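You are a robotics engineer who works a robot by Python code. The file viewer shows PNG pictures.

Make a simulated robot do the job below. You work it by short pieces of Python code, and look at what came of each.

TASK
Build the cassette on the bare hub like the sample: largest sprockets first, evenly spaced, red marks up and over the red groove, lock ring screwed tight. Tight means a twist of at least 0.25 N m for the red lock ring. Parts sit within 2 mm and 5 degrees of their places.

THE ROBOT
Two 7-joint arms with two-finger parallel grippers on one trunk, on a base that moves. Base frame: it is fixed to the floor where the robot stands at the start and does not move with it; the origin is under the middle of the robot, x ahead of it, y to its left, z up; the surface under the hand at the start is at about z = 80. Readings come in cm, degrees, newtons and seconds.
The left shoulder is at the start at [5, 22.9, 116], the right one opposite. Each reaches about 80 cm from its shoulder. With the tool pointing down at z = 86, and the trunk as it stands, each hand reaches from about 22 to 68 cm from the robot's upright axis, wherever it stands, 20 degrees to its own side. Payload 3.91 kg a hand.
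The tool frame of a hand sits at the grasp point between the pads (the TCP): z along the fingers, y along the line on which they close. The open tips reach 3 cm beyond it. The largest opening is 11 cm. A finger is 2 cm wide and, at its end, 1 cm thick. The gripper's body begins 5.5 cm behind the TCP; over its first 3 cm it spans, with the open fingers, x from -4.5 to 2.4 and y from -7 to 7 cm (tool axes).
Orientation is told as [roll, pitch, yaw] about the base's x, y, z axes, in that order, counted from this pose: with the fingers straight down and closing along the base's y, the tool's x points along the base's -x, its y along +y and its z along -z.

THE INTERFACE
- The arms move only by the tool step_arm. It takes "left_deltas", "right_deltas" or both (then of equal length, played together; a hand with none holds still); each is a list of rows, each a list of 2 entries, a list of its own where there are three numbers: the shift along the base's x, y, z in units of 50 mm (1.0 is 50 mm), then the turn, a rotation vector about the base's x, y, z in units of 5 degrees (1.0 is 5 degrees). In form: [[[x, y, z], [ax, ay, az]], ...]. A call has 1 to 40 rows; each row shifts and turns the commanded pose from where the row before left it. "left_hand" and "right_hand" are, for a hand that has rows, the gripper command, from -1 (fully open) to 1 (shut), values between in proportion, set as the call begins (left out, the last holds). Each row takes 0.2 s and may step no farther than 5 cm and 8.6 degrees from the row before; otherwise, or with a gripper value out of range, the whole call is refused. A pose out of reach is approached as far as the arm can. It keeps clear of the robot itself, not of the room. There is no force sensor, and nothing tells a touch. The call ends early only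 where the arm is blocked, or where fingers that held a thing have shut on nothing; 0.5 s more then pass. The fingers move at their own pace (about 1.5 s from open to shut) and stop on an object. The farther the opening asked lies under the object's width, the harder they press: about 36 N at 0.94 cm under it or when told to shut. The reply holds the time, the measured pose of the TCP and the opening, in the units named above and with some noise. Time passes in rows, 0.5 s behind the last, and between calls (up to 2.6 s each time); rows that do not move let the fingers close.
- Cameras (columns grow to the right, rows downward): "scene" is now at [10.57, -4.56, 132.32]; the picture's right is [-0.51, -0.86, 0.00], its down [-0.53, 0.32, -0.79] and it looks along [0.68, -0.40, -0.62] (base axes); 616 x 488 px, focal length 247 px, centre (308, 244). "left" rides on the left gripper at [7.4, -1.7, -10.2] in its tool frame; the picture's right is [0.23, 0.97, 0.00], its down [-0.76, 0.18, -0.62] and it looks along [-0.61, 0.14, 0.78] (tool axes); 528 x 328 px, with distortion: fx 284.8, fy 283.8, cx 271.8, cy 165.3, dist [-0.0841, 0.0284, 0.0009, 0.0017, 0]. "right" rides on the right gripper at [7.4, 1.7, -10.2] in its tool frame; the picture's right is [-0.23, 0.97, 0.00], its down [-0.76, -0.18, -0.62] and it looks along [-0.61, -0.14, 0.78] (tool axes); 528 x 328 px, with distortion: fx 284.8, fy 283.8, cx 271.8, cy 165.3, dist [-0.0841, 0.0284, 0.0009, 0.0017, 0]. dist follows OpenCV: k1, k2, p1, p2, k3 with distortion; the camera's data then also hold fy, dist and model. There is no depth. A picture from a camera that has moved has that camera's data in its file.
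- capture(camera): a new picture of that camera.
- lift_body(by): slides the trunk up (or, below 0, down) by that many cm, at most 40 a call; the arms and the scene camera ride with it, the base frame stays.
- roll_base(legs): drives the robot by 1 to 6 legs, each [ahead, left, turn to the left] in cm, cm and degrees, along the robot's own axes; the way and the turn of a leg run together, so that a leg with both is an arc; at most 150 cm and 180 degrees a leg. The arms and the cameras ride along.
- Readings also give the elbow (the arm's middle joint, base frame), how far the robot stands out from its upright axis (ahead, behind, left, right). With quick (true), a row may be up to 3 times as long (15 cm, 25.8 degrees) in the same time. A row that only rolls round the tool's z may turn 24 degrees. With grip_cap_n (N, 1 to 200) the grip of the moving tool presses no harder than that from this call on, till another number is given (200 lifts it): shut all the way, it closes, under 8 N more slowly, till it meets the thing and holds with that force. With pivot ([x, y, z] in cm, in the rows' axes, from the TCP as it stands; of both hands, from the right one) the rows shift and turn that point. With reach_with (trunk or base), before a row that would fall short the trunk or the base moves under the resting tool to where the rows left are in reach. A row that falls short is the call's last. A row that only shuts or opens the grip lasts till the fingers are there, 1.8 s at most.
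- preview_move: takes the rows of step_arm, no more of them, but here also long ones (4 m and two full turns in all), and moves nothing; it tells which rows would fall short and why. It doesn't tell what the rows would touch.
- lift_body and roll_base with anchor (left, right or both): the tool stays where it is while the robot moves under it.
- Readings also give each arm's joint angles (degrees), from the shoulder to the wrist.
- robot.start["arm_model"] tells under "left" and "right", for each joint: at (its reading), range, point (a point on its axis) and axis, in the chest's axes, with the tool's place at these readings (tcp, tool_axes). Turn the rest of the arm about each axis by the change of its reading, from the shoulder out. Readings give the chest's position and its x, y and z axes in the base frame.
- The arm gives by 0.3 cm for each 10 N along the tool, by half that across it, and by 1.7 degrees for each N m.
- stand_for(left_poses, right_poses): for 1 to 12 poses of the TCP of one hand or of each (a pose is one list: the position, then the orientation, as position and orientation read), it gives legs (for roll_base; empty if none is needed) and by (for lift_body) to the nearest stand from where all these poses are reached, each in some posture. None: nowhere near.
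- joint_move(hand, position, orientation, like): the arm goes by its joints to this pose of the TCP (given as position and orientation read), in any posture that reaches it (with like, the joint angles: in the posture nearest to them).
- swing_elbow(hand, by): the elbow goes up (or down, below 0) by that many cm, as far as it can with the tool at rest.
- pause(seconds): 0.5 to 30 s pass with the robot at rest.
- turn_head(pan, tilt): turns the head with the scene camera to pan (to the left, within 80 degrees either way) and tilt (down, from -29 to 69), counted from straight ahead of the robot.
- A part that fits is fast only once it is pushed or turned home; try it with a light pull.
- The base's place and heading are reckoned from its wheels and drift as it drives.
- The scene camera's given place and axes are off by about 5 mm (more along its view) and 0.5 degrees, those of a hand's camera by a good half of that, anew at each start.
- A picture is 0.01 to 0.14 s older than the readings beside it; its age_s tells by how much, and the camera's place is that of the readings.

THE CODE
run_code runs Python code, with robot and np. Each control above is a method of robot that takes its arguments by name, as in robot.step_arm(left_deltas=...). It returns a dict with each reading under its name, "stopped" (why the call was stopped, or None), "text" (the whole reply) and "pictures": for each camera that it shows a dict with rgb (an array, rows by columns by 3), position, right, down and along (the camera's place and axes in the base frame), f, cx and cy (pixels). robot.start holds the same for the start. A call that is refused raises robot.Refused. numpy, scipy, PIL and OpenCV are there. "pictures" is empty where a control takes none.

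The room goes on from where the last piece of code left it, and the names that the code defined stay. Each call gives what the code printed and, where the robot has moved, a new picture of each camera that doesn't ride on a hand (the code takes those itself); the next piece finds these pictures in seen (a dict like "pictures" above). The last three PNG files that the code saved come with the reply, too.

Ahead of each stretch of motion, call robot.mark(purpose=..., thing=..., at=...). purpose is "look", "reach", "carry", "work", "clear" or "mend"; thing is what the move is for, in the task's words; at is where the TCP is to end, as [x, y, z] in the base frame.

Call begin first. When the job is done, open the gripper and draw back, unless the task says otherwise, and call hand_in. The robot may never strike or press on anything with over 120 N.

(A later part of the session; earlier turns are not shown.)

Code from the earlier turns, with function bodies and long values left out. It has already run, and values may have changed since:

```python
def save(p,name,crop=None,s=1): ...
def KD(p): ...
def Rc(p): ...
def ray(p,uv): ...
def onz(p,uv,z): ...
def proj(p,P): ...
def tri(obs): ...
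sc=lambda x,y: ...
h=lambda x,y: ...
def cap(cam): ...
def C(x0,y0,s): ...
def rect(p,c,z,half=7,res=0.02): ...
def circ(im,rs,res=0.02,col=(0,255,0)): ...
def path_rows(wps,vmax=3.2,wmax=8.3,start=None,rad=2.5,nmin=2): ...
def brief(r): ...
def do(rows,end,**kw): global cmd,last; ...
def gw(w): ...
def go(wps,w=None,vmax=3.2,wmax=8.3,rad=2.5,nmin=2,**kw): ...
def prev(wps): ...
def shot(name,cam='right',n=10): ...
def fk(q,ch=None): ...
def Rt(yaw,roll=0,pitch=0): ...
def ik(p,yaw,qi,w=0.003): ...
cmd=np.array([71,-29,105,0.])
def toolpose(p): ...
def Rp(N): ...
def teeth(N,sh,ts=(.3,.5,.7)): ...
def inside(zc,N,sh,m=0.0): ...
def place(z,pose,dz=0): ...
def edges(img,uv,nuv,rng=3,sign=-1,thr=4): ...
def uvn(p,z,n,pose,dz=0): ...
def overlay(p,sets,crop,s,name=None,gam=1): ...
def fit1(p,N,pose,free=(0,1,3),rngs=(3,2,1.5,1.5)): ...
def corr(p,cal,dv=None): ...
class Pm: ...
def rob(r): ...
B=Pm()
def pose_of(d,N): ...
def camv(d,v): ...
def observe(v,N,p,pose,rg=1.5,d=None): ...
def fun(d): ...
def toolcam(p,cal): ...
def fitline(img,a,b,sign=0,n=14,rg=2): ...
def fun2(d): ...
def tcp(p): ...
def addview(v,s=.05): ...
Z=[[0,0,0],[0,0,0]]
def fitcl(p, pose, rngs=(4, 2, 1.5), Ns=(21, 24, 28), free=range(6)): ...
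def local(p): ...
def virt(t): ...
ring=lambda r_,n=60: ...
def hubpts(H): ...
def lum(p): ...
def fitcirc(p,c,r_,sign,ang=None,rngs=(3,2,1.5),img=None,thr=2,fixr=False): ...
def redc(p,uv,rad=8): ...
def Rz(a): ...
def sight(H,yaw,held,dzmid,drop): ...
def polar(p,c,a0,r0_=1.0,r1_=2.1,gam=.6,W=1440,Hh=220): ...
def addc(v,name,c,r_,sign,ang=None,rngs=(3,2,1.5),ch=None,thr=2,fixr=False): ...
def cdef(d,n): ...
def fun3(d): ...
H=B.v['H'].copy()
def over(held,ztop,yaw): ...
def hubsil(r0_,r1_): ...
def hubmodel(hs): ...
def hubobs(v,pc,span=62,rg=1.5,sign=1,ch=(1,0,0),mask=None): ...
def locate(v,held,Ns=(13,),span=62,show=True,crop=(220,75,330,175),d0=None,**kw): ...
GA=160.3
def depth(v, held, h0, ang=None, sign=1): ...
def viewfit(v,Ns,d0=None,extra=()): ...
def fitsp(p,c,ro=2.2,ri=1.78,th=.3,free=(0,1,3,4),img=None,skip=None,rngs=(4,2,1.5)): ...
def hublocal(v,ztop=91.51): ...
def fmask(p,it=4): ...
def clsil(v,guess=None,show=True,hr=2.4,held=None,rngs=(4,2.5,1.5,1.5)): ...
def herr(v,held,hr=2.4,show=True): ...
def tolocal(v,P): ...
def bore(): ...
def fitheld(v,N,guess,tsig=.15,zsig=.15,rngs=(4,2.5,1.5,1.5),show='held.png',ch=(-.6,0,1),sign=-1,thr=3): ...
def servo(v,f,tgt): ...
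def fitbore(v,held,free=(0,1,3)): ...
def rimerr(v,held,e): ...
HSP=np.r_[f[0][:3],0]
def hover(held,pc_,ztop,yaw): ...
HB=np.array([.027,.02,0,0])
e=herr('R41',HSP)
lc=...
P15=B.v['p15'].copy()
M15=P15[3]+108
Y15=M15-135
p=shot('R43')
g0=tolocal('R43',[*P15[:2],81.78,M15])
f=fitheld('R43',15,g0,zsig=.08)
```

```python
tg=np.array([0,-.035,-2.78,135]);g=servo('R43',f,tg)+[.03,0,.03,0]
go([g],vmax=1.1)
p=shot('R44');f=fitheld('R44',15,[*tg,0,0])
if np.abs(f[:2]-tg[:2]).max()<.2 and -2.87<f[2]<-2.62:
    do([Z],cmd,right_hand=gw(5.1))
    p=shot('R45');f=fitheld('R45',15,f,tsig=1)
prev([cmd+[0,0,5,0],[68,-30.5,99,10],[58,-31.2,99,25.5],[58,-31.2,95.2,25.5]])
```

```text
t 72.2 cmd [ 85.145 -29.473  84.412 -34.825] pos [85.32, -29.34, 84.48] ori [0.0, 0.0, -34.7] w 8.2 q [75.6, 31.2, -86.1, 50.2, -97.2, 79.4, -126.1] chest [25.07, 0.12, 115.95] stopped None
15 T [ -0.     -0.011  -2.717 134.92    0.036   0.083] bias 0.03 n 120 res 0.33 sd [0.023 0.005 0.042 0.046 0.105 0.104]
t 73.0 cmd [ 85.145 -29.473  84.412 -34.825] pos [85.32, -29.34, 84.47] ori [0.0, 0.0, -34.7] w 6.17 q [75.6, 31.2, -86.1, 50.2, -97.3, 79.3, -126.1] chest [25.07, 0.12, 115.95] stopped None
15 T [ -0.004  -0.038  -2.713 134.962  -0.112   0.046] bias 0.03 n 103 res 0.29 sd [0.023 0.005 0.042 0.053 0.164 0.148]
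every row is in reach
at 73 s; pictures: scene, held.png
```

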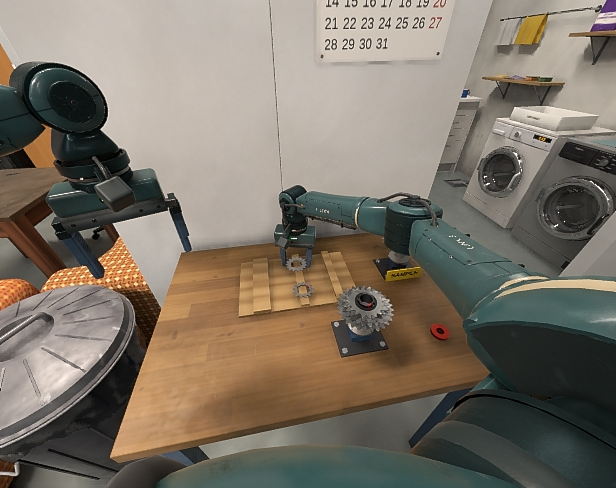

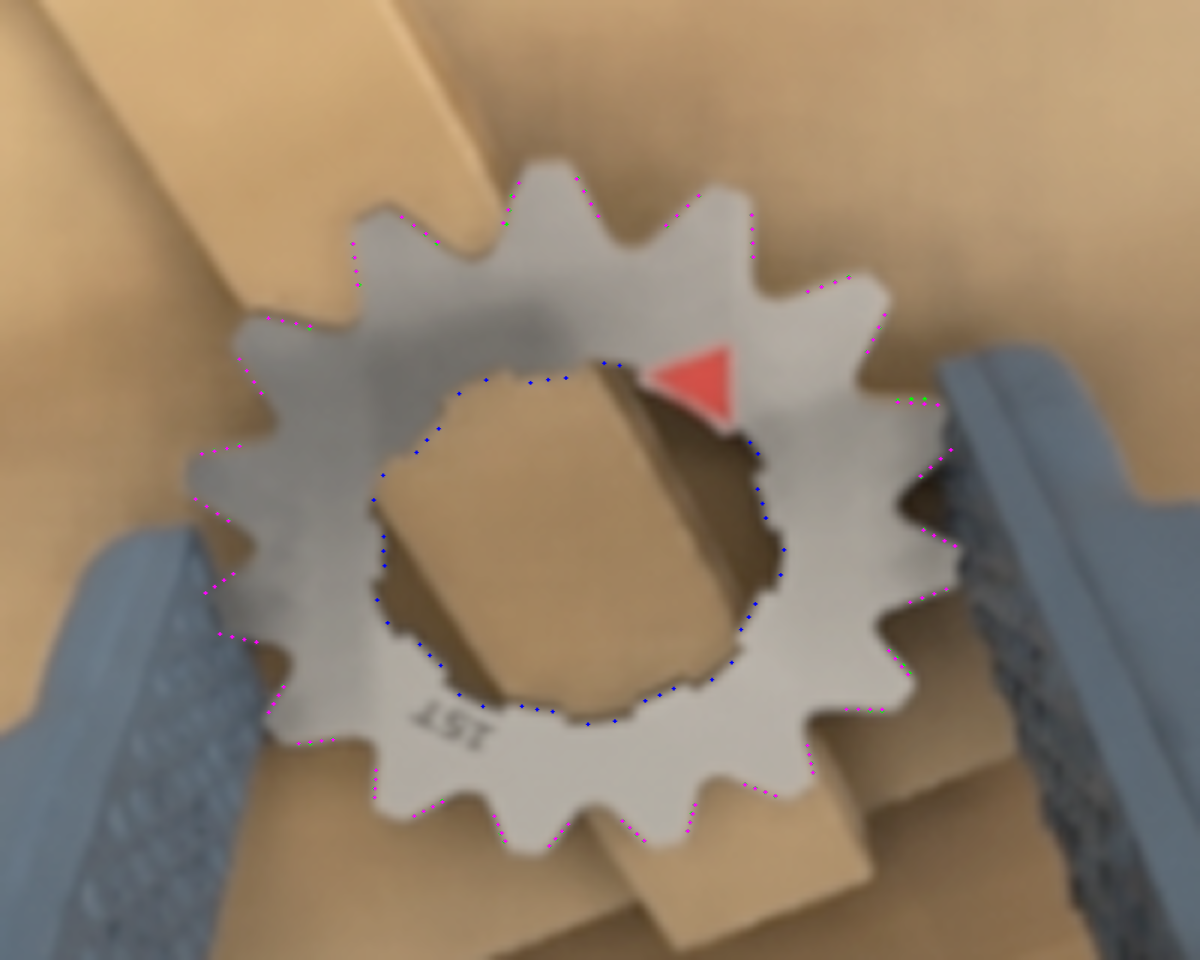

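```python
H15=f.copy()
robot.mark(purpose="carry",thing="15T sprocket onto the hub",at=[57.8,-31.2,95.3])
t=hover(H15,[57.84,-31.2],H[2]+.2+.2,GA-H15[3]-.1)
go([cmd+[-.6,0,5,0],[69,-30.5,99.2,10],t+[0,0,2.6,0],t],vmax=2.8,rad=3)
p=shot('R46');print(tcp(p),tcp(p)[0]-cmd)
e=herr('R46',H15,hr=3.55);fitbore('R46',H15);rimerr('R46',H15,e);e=e+HB
```

```text
t 76.6 cmd [ 57.827 -31.164  96.113  25.238] pos [57.84, -31.09, 96.27] ori [0.0, -0.2, 25.2] w 6.17 q [80.0, 80.4, -80.9, 131.2, -91.9, 90.3, -154.5] chest [25.07, 0.12, 115.95] stopped None
(array([ 57.875, -31.183,  96.351,  25.25 ]), array([-0.037, -0.156])) [ 0.047 -0.019  0.238  0.012]
cluster [  0.129  -0.093  -4.83  135.059  -0.047   0.172] bias 0.01 n 108 res 0.25 sd [0.015 0.005 0.033]
part-hub (base axes) [-0.147 -0.009  0.627] angle -0.1
bore R46 [ -0.011  -0.039  -2.713 134.868  -0.112   0.046] -0.12 56
rim r 1.278 0.08 part-hub [-0.124  0.012  0.627]
at 77 s; pictures: scene, loc.png
```

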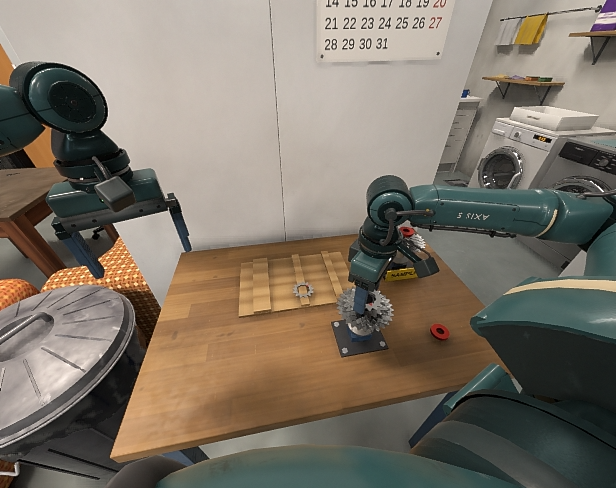

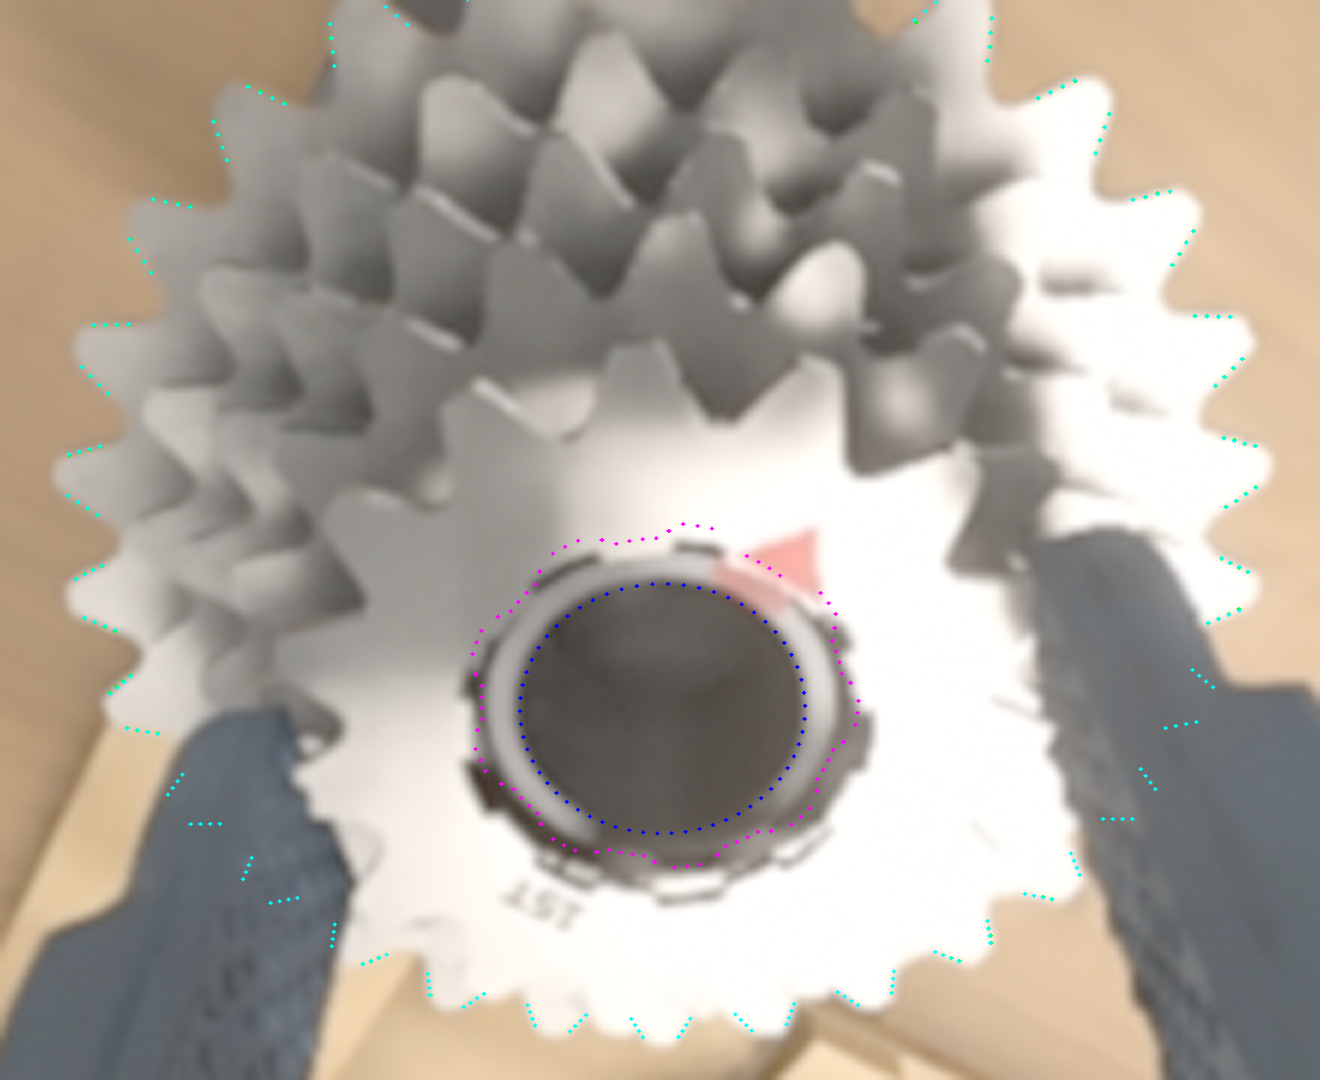

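```python
go([cmd+[-.75*e[0],-.75*e[1],.22-e[2],.15]],vmax=.4)
p=shot('R47');e=herr('R47',H15,hr=3.55);rimerr('R47',H15,e);e=e+HB
if np.hypot(*e[:2])<.05:
    go([cmd+[-.7*e[0],-.7*e[1],-.2-e[2],0]],vmax=.3)
    p=shot('R48');e=herr('R48',H15,hr=3.55)+HB
```

```text
t 77.6 cmd [ 57.918 -31.172  95.706  25.388] pos [57.97, -30.96, 95.9] ori [0.0, -0.2, 25.2] w 6.17 q [79.4, 79.9, -81.2, 130.9, -92.5, 89.8, -154.4] chest [25.07, 0.12, 115.95] stopped None
cluster [ -0.086  -0.113  -4.4   135.049  -0.056   0.193] bias 0.03 n 112 res 0.27 sd [0.014 0.005 0.032]
part-hub (base axes) [0.038 0.1   0.197] angle -0.09
rim r 1.277 0.05 part-hub [0.07  0.119 0.197]
at 78 s; pictures: scene, loc.png
```

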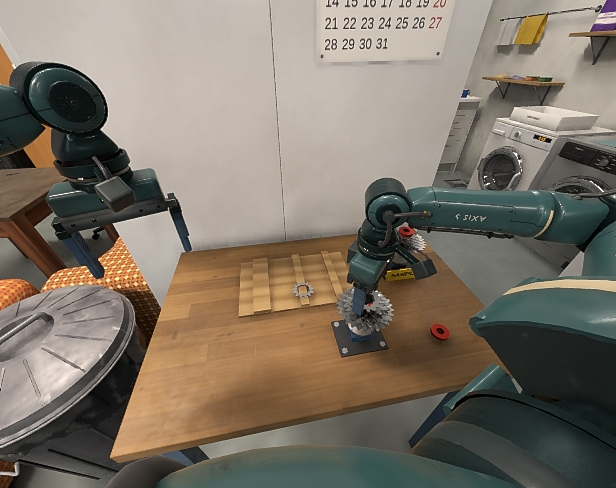

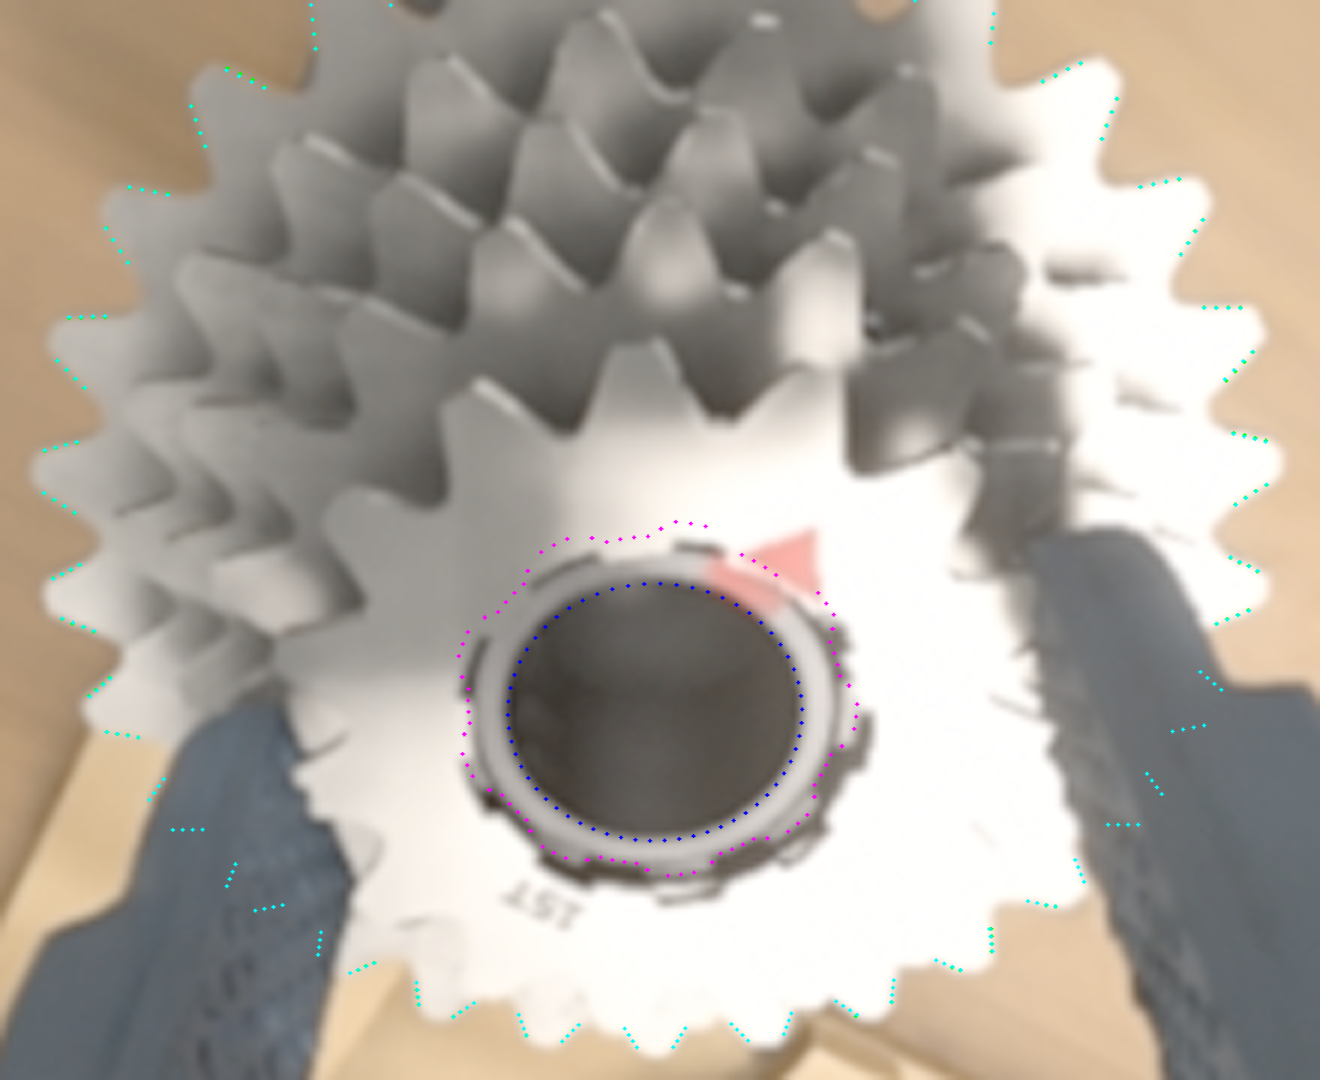

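```python
go([cmd+[-1.15*e[0],-1.25*e[1],-.06,0]])
p=shot('R48');e=herr('R48',H15,hr=3.55);rimerr('R48',H15,e);e=e+HB
if np.hypot(*e[:2])<.06:
    go([cmd+[-.8*e[0],-.8*e[1],-.06,0],cmd+[-.8*e[0],-.8*e[1],-.22-e[2],0]],vmax=.25,rad=.03)
    p=shot('R49');e=herr('R49',H15,hr=3.55)+HB
```

```text
t 78.3 cmd [ 57.843 -31.322  95.646  25.388] pos [57.81, -31.12, 95.71] ori [0.1, -0.2, 25.2] w 6.17 q [79.2, 80.3, -81.3, 130.9, -92.7, 89.5, -154.8] chest [25.07, 0.12, 115.95] stopped None
cluster [  0.069   0.009  -4.26  135.075  -0.013   0.182] bias 0.02 n 135 res 0.3 sd [0.014 0.004 0.031]
part-hub (base axes) [-0.05  -0.076  0.057] angle -0.11
rim r 1.278 0.06 part-hub [-0.007 -0.048  0.057]
at 78 s; pictures: scene, loc.png
```

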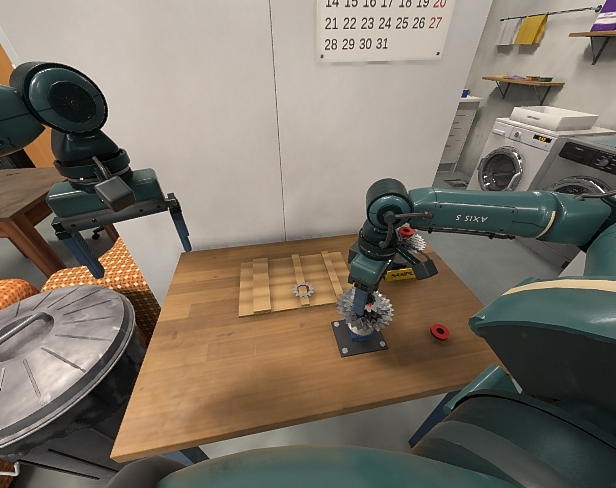

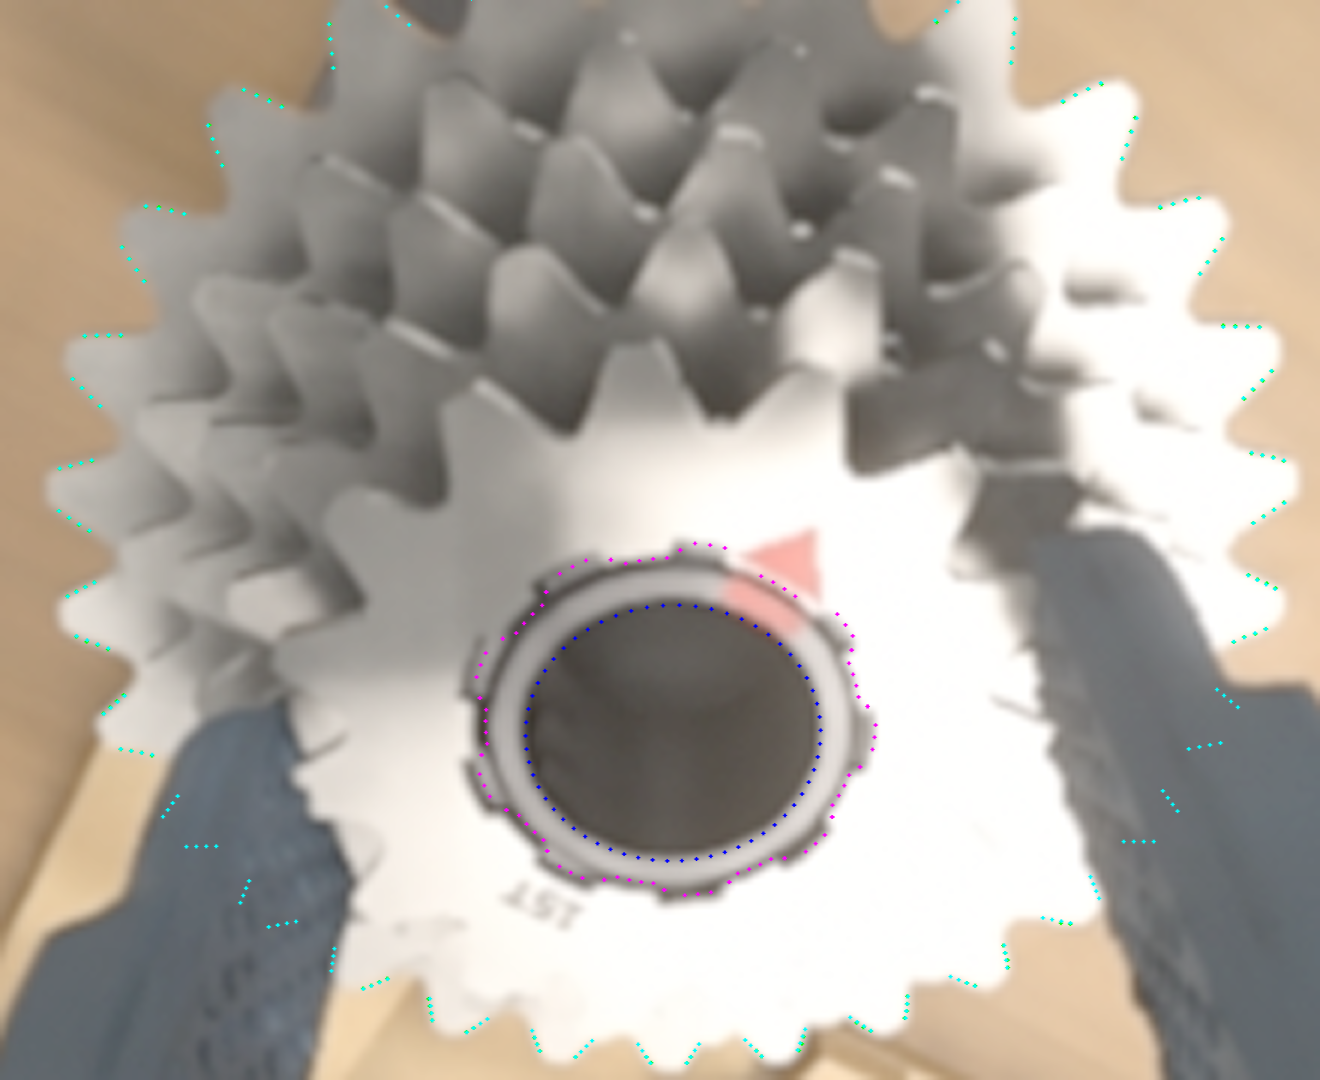

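```python
go([cmd+[.01,.04,-.08,0],cmd+[.01,.04,-.52,0]],vmax=.28,rad=.03)
p=shot('R49');e=herr('R49',H15,hr=3.55)+HB
f=fitheld('R49',15,H15,tsig=2,rngs=(2,1.5,1.5),ch=(0,0,1),sign=0,show=None);print(depth('R49',f,.45))
```

```text
t 79.5 cmd [ 57.853 -31.282  95.126  25.388] pos [57.9, -31.11, 95.16] ori [0.1, -0.1, 25.2] w 6.17 q [78.6, 80.1, -81.7, 130.7, -93.4, 88.9, -154.8] chest [25.06, 0.13, 115.95] stopped None
cluster [  0.004  -0.006  -3.767 135.07   -0.031   0.108] bias 0.06 n 140 res 0.3 sd [0.014 0.004 0.029]
part-hub (base axes) [ 0.004 -0.034 -0.436] angle -0.11
15 T [ -0.023  -0.033  -2.696 135.084   0.004   0.21 ] bias -0.0 n 77 res 0.46 sd [0.024 0.006 0.043 0.081 0.234 0.221]
(array([ 0.42 ,  0.01 , -0.029]), np.int64(32))
at 79 s; pictures: scene, loc.png
```

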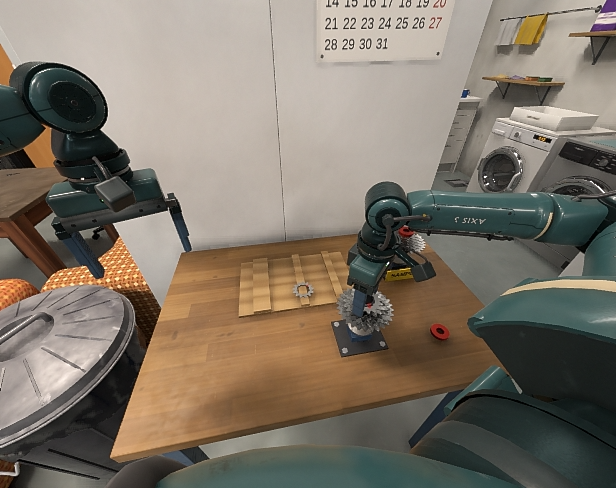

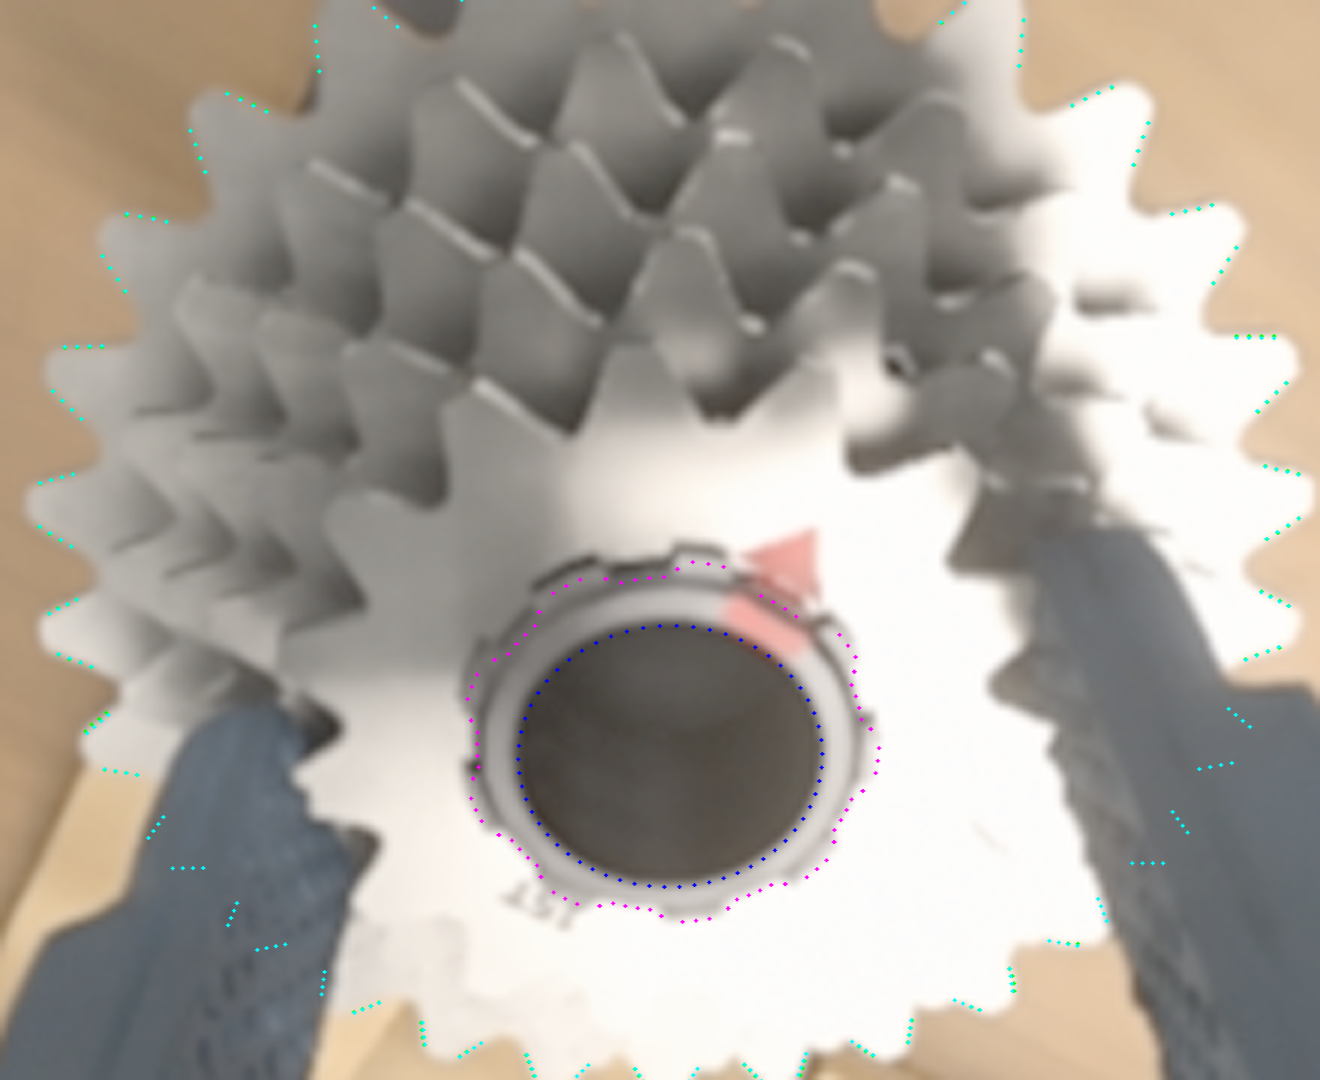

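```python
robot.mark(purpose="clear",thing="15T sprocket",at=[58.3,-31.1,98.6])
rows,end=path_rows([cmd+[0.4,.1,3.5,-1]],vmax=2.0)
do([Z,Z]+rows,end,right_hand=gw(7.6))
p=shot('R50');top,ps=clsil('R50',show=False)
f=fitheld('R50',15,ps+[0,0,1.0,0,0,0],tsig=2,rngs=(2,1.5,1.5),ch=(0,0,1),sign=0,show=None);print(f-ps);save(p,'a.png',(160,0,390,160),5)
P13=B.v['p13'].copy();M13=P13[3]-2.5*360/13;Y13=M13+67.5
robot.mark(purpose="reach",thing="13T sprocket",at=[75.1,-26,84.9])
go([[72.5,-26.8,96.5,2],[74.95,-26.1,87.8,Y13]],rad=4)
p=shot('R51');print(tcp(p),tcp(p)[0]-cmd)
g0=tolocal('R51',[*P13[:2],82.08,M13]);print(g0);f=fitheld('R51',13,g0,zsig=.08)
```

```text
t 81.5 cmd [ 58.253 -31.182  98.626  24.388] pos [58.31, -30.99, 98.72] ori [0.1, -0.2, 24.7] w 7.6 q [85.5, 79.5, -81.4, 130.2, -87.9, 93.6, -154.0] chest [25.06, 0.12, 115.98] stopped None
cluster [ -0.334   0.044  -7.31  135.628   0.045   0.151] bias -0.01 n 156 res 0.3 sd [0.015 0.006 0.041]
15 T [ -0.321   0.013  -6.404 135.581   0.008  -0.526] bias -0.02 n 72 res 0.37 sd [0.026 0.008 0.066 0.102 0.42  0.417]
[ 0.012 -0.031  0.906 -0.047 -0.037 -0.677]
t 84.0 cmd [ 74.95  -26.1    87.8    -2.334] pos [74.88, -25.73, 87.65] ori [0.0, -0.1, -2.2] w 7.6 q [76.7, 48.0, -87.7, 90.3, -99.1, 82.4, -135.1] chest [25.06, 0.12, 115.99] stopped None
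(array([ 74.981, -25.907,  87.734,  -2.294]), array([ 0.053, -0.196])) [ 0.031  0.193 -0.066  0.041]
[  0.132  -0.139  -5.654 -67.541   0.      0.   ]
13 T [  0.102  -0.116  -5.688 -67.644  -0.097  -0.023] bias -0.03 n 104 res 0.38 sd [0.025 0.006 0.054 0.062 0.131 0.131]
at 84 s; pictures: scene, a.png, held.png
```

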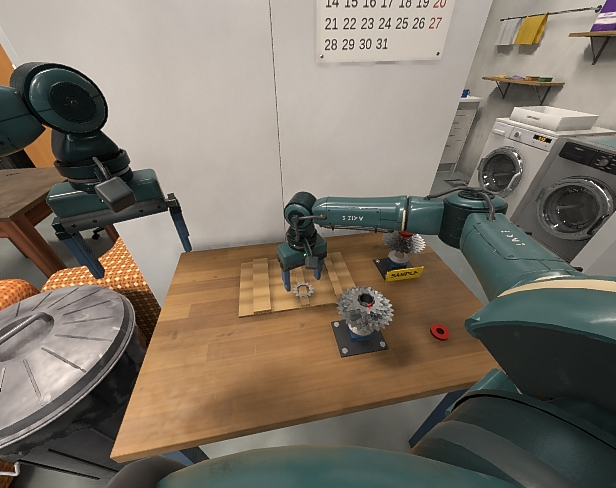

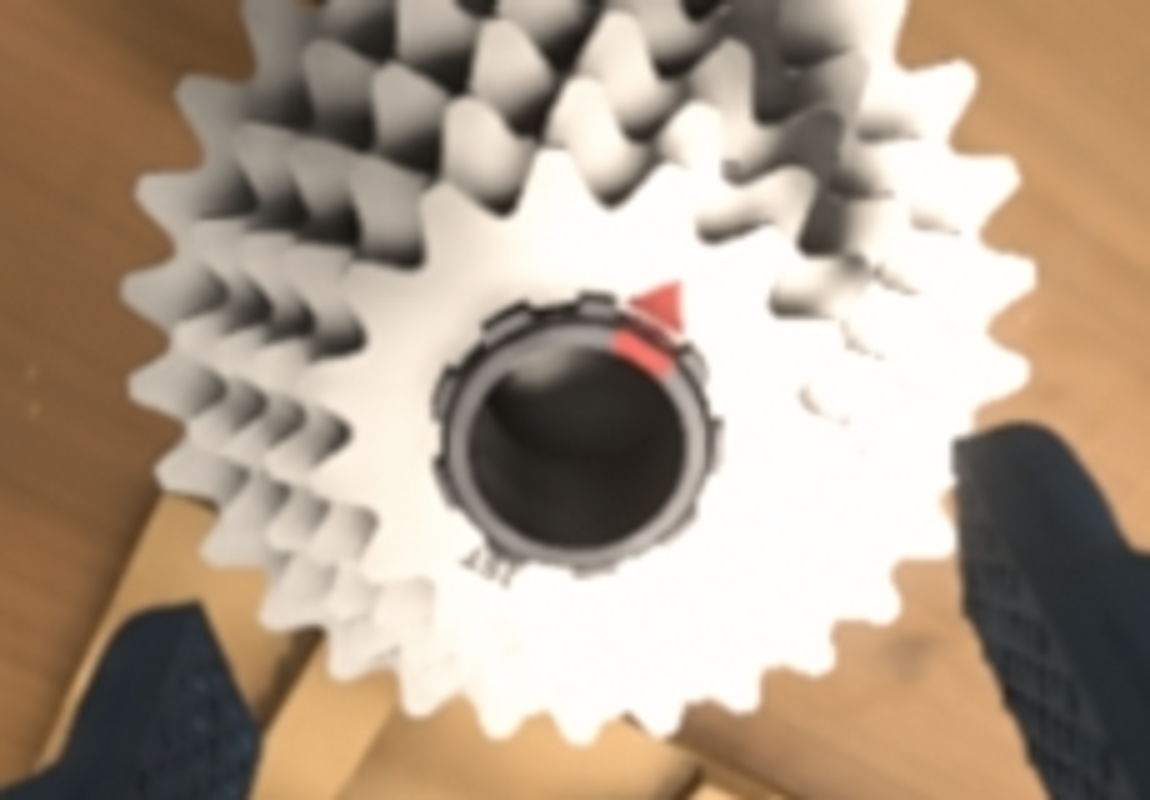

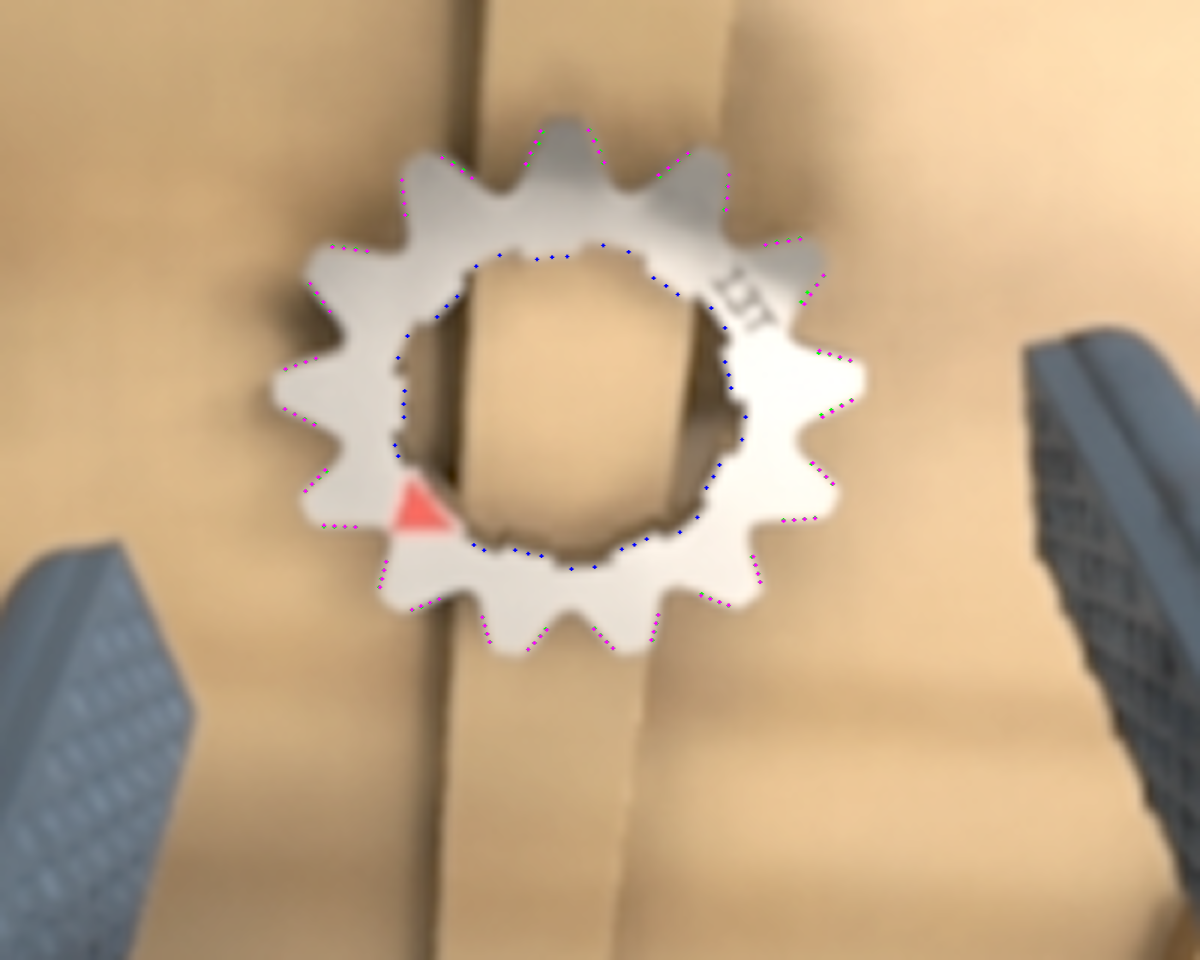

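```python
tg=np.array([0,-.035,-2.81,-67.5]);g=servo('R51',f,tg)+[-.03,.02,.03,0]
go([g],vmax=1.1)
p=shot('R52');f=fitheld('R52',13,[*tg,0,0])
if np.abs(f[:2]-tg[:2]).max()<.2 and -2.9<f[2]<-2.72:
    do([Z],cmd,right_hand=gw(4.3))
    p=shot('R53');f=fitheld('R53',13,f,tsig=1)
```

```text
t 85.4 cmd [ 75.019 -26.165  84.952  -2.478] pos [75.04, -26.09, 84.79] ori [0.0, -0.1, -2.2] w 7.6 q [73.9, 47.3, -88.6, 88.2, -100.8, 79.1, -136.0] chest [25.07, 0.12, 115.99] stopped None
13 T [  0.029   0.115  -2.802 -67.667  -0.037   0.034] bias -0.01 n 104 res 0.37 sd [0.027 0.006 0.048 0.058 0.119 0.119]
t 86.1 cmd [ 75.019 -26.165  84.952  -2.478] pos [75.04, -26.11, 84.79] ori [0.0, -0.2, -2.8] w 5.51 q [73.9, 47.3, -88.6, 88.2, -100.8, 79.1, -135.5] chest [25.07, 0.12, 115.99] stopped None
13 T [  0.018  -0.037  -2.822 -67.771  -0.512   0.032] bias -0.03 n 97 res 0.4 sd [0.027 0.006 0.049 0.068 0.21  0.202]
at 86 s; pictures: scene, held.png
```

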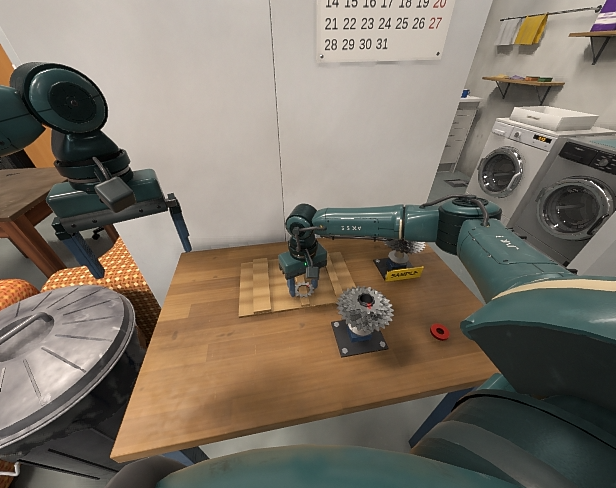

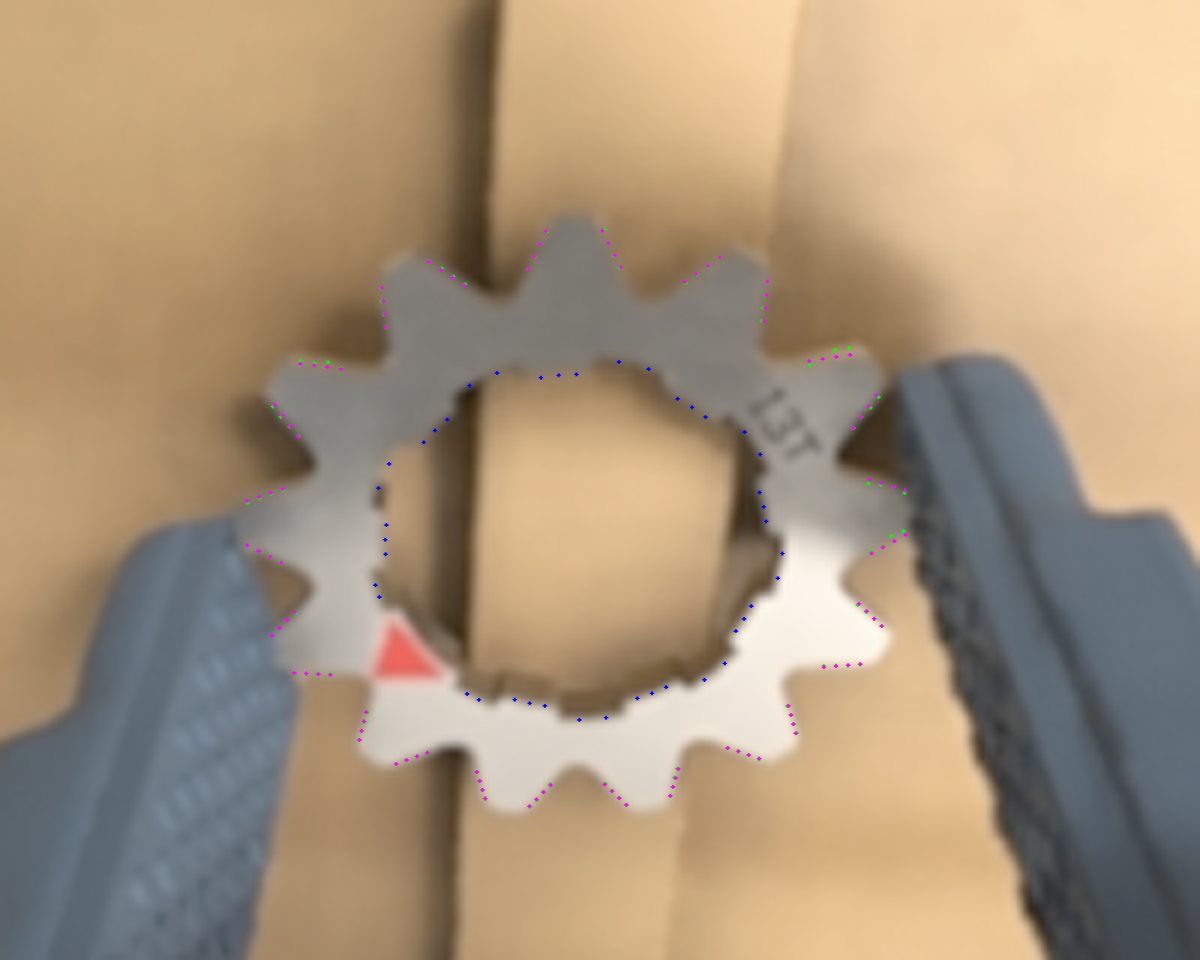

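```python
H13=f.copy()
robot.mark(purpose="carry",thing="13T sprocket onto the hub",at=[57.6,-31.3,95.8])
t=hover(H13,[57.55,-31.27],H[2]+.5+.15,GA-H13[3]-360-.1)
go([cmd+[-.3,0,5,0],[68,-28.2,99.5,-80],t+[0,0,2.6,0],t],vmax=2.8,rad=3)
p=shot('R54');print(tcp(p),tcp(p)[0]-cmd);save(p,'a.png',s=2)
e=herr('R54',H13,hr=3.15);fitbore('R54',H13);rimerr('R54',H13,e);e=e+HB
```

```text
t 90.5 cmd [  57.59   -31.281   96.472 -132.029] pos [57.79, -31.28, 96.28] ori [-0.1, 0.0, -132.0] w 5.51 q [79.1, 80.3, -80.0, 131.1, -91.8, 90.7, 2.6] chest [25.13, 0.1, 115.99] stopped None
(array([  57.744,  -31.041,   96.335, -131.907]), array([-0.083, -0.021])) [ 0.154  0.239 -0.136  0.122]
cluster [  0.137  -0.008  -4.858 292.233  -0.039   0.088] bias -0.06 n 136 res 0.27 sd [0.015 0.005 0.033]
part-hub (base axes) [0.058 0.11  0.546] angle -0.0
bore R54 [  0.019  -0.038  -2.822 -67.789  -0.512   0.032] -0.18 57
rim r 1.273 0.11 part-hub [0.088 0.122 0.546]
at 91 s; pictures: scene, a.png, loc.png
```

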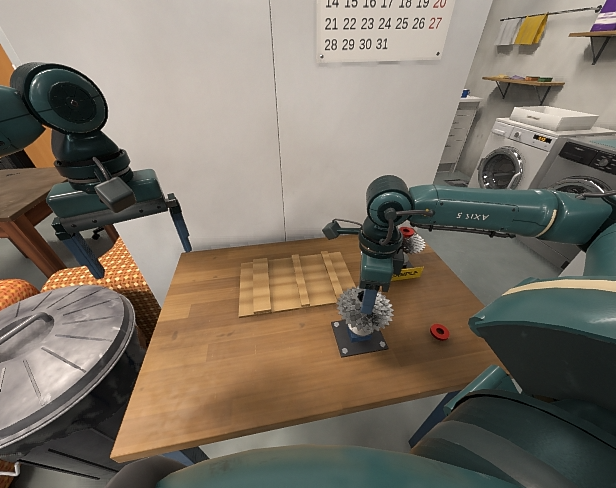

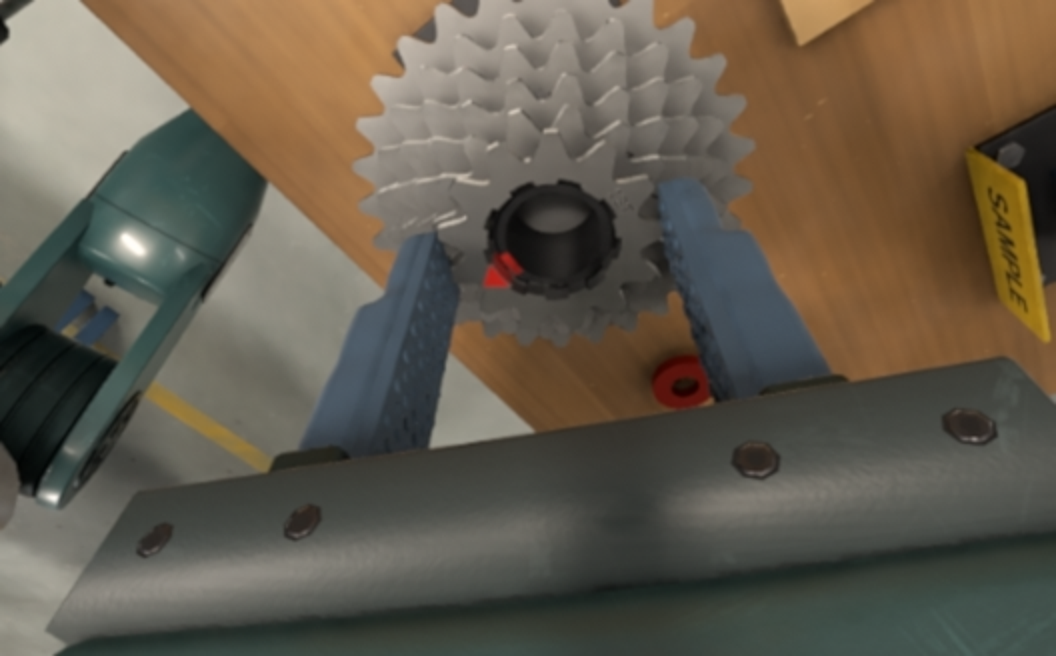

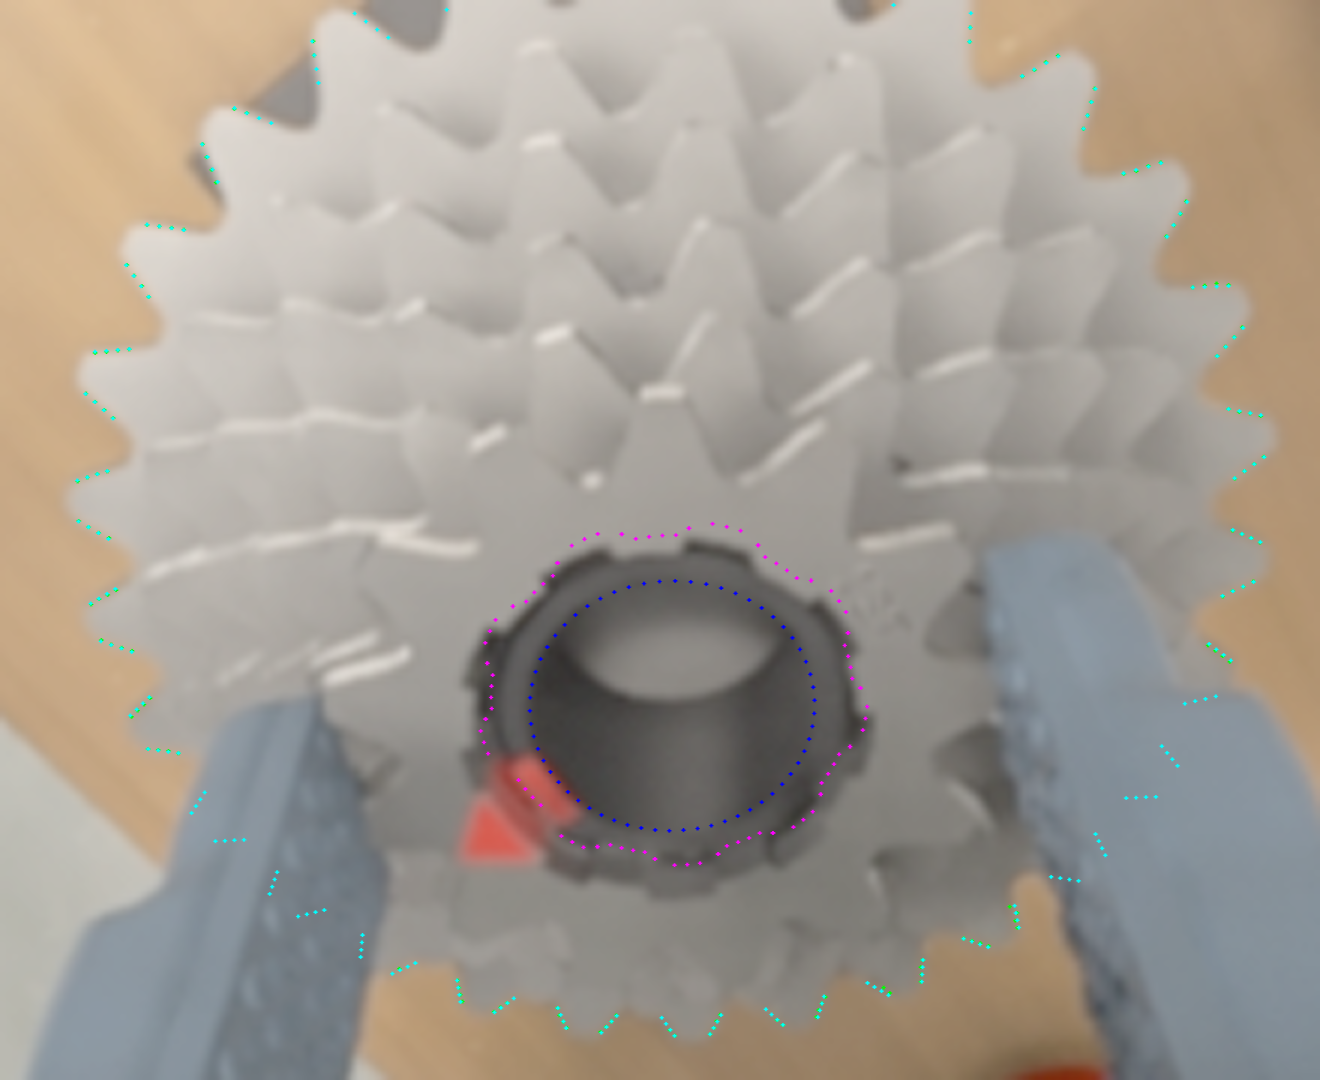

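```python
go([cmd+[-.8*e[0],-.75*e[1],-.08,0]])
p=shot('R55');e=herr('R55',H13,hr=3.15);rimerr('R55',H13,e);e=e+HB
if np.hypot(*e[:2])<.06:
    go([cmd+[-.8*e[0],-.8*e[1],-.06,0],cmd+[-.8*e[0],-.8*e[1],-.1-e[2],0]],vmax=.28,rad=.03)
    p=shot('R56');e=herr('R56',H13,hr=3.15)+HB
```

```text
t 91.3 cmd [  57.521  -31.379   96.392 -132.029] pos [57.64, -31.17, 96.49] ori [-0.1, 0.0, -131.9] w 5.51 q [79.1, 80.6, -79.8, 131.4, -91.7, 90.7, 2.5] chest [25.13, 0.1, 115.99] stopped None
cluster [  0.009   0.059  -4.959 292.218   0.001   0.07 ] bias -0.06 n 126 res 0.34 sd [0.015 0.005 0.034]
part-hub (base axes) [-0.076  0.058  0.648] angle 0.01
rim r 1.293 0.16 part-hub [-0.066  0.072  0.648]
at 91 s; pictures: scene, loc.png
```

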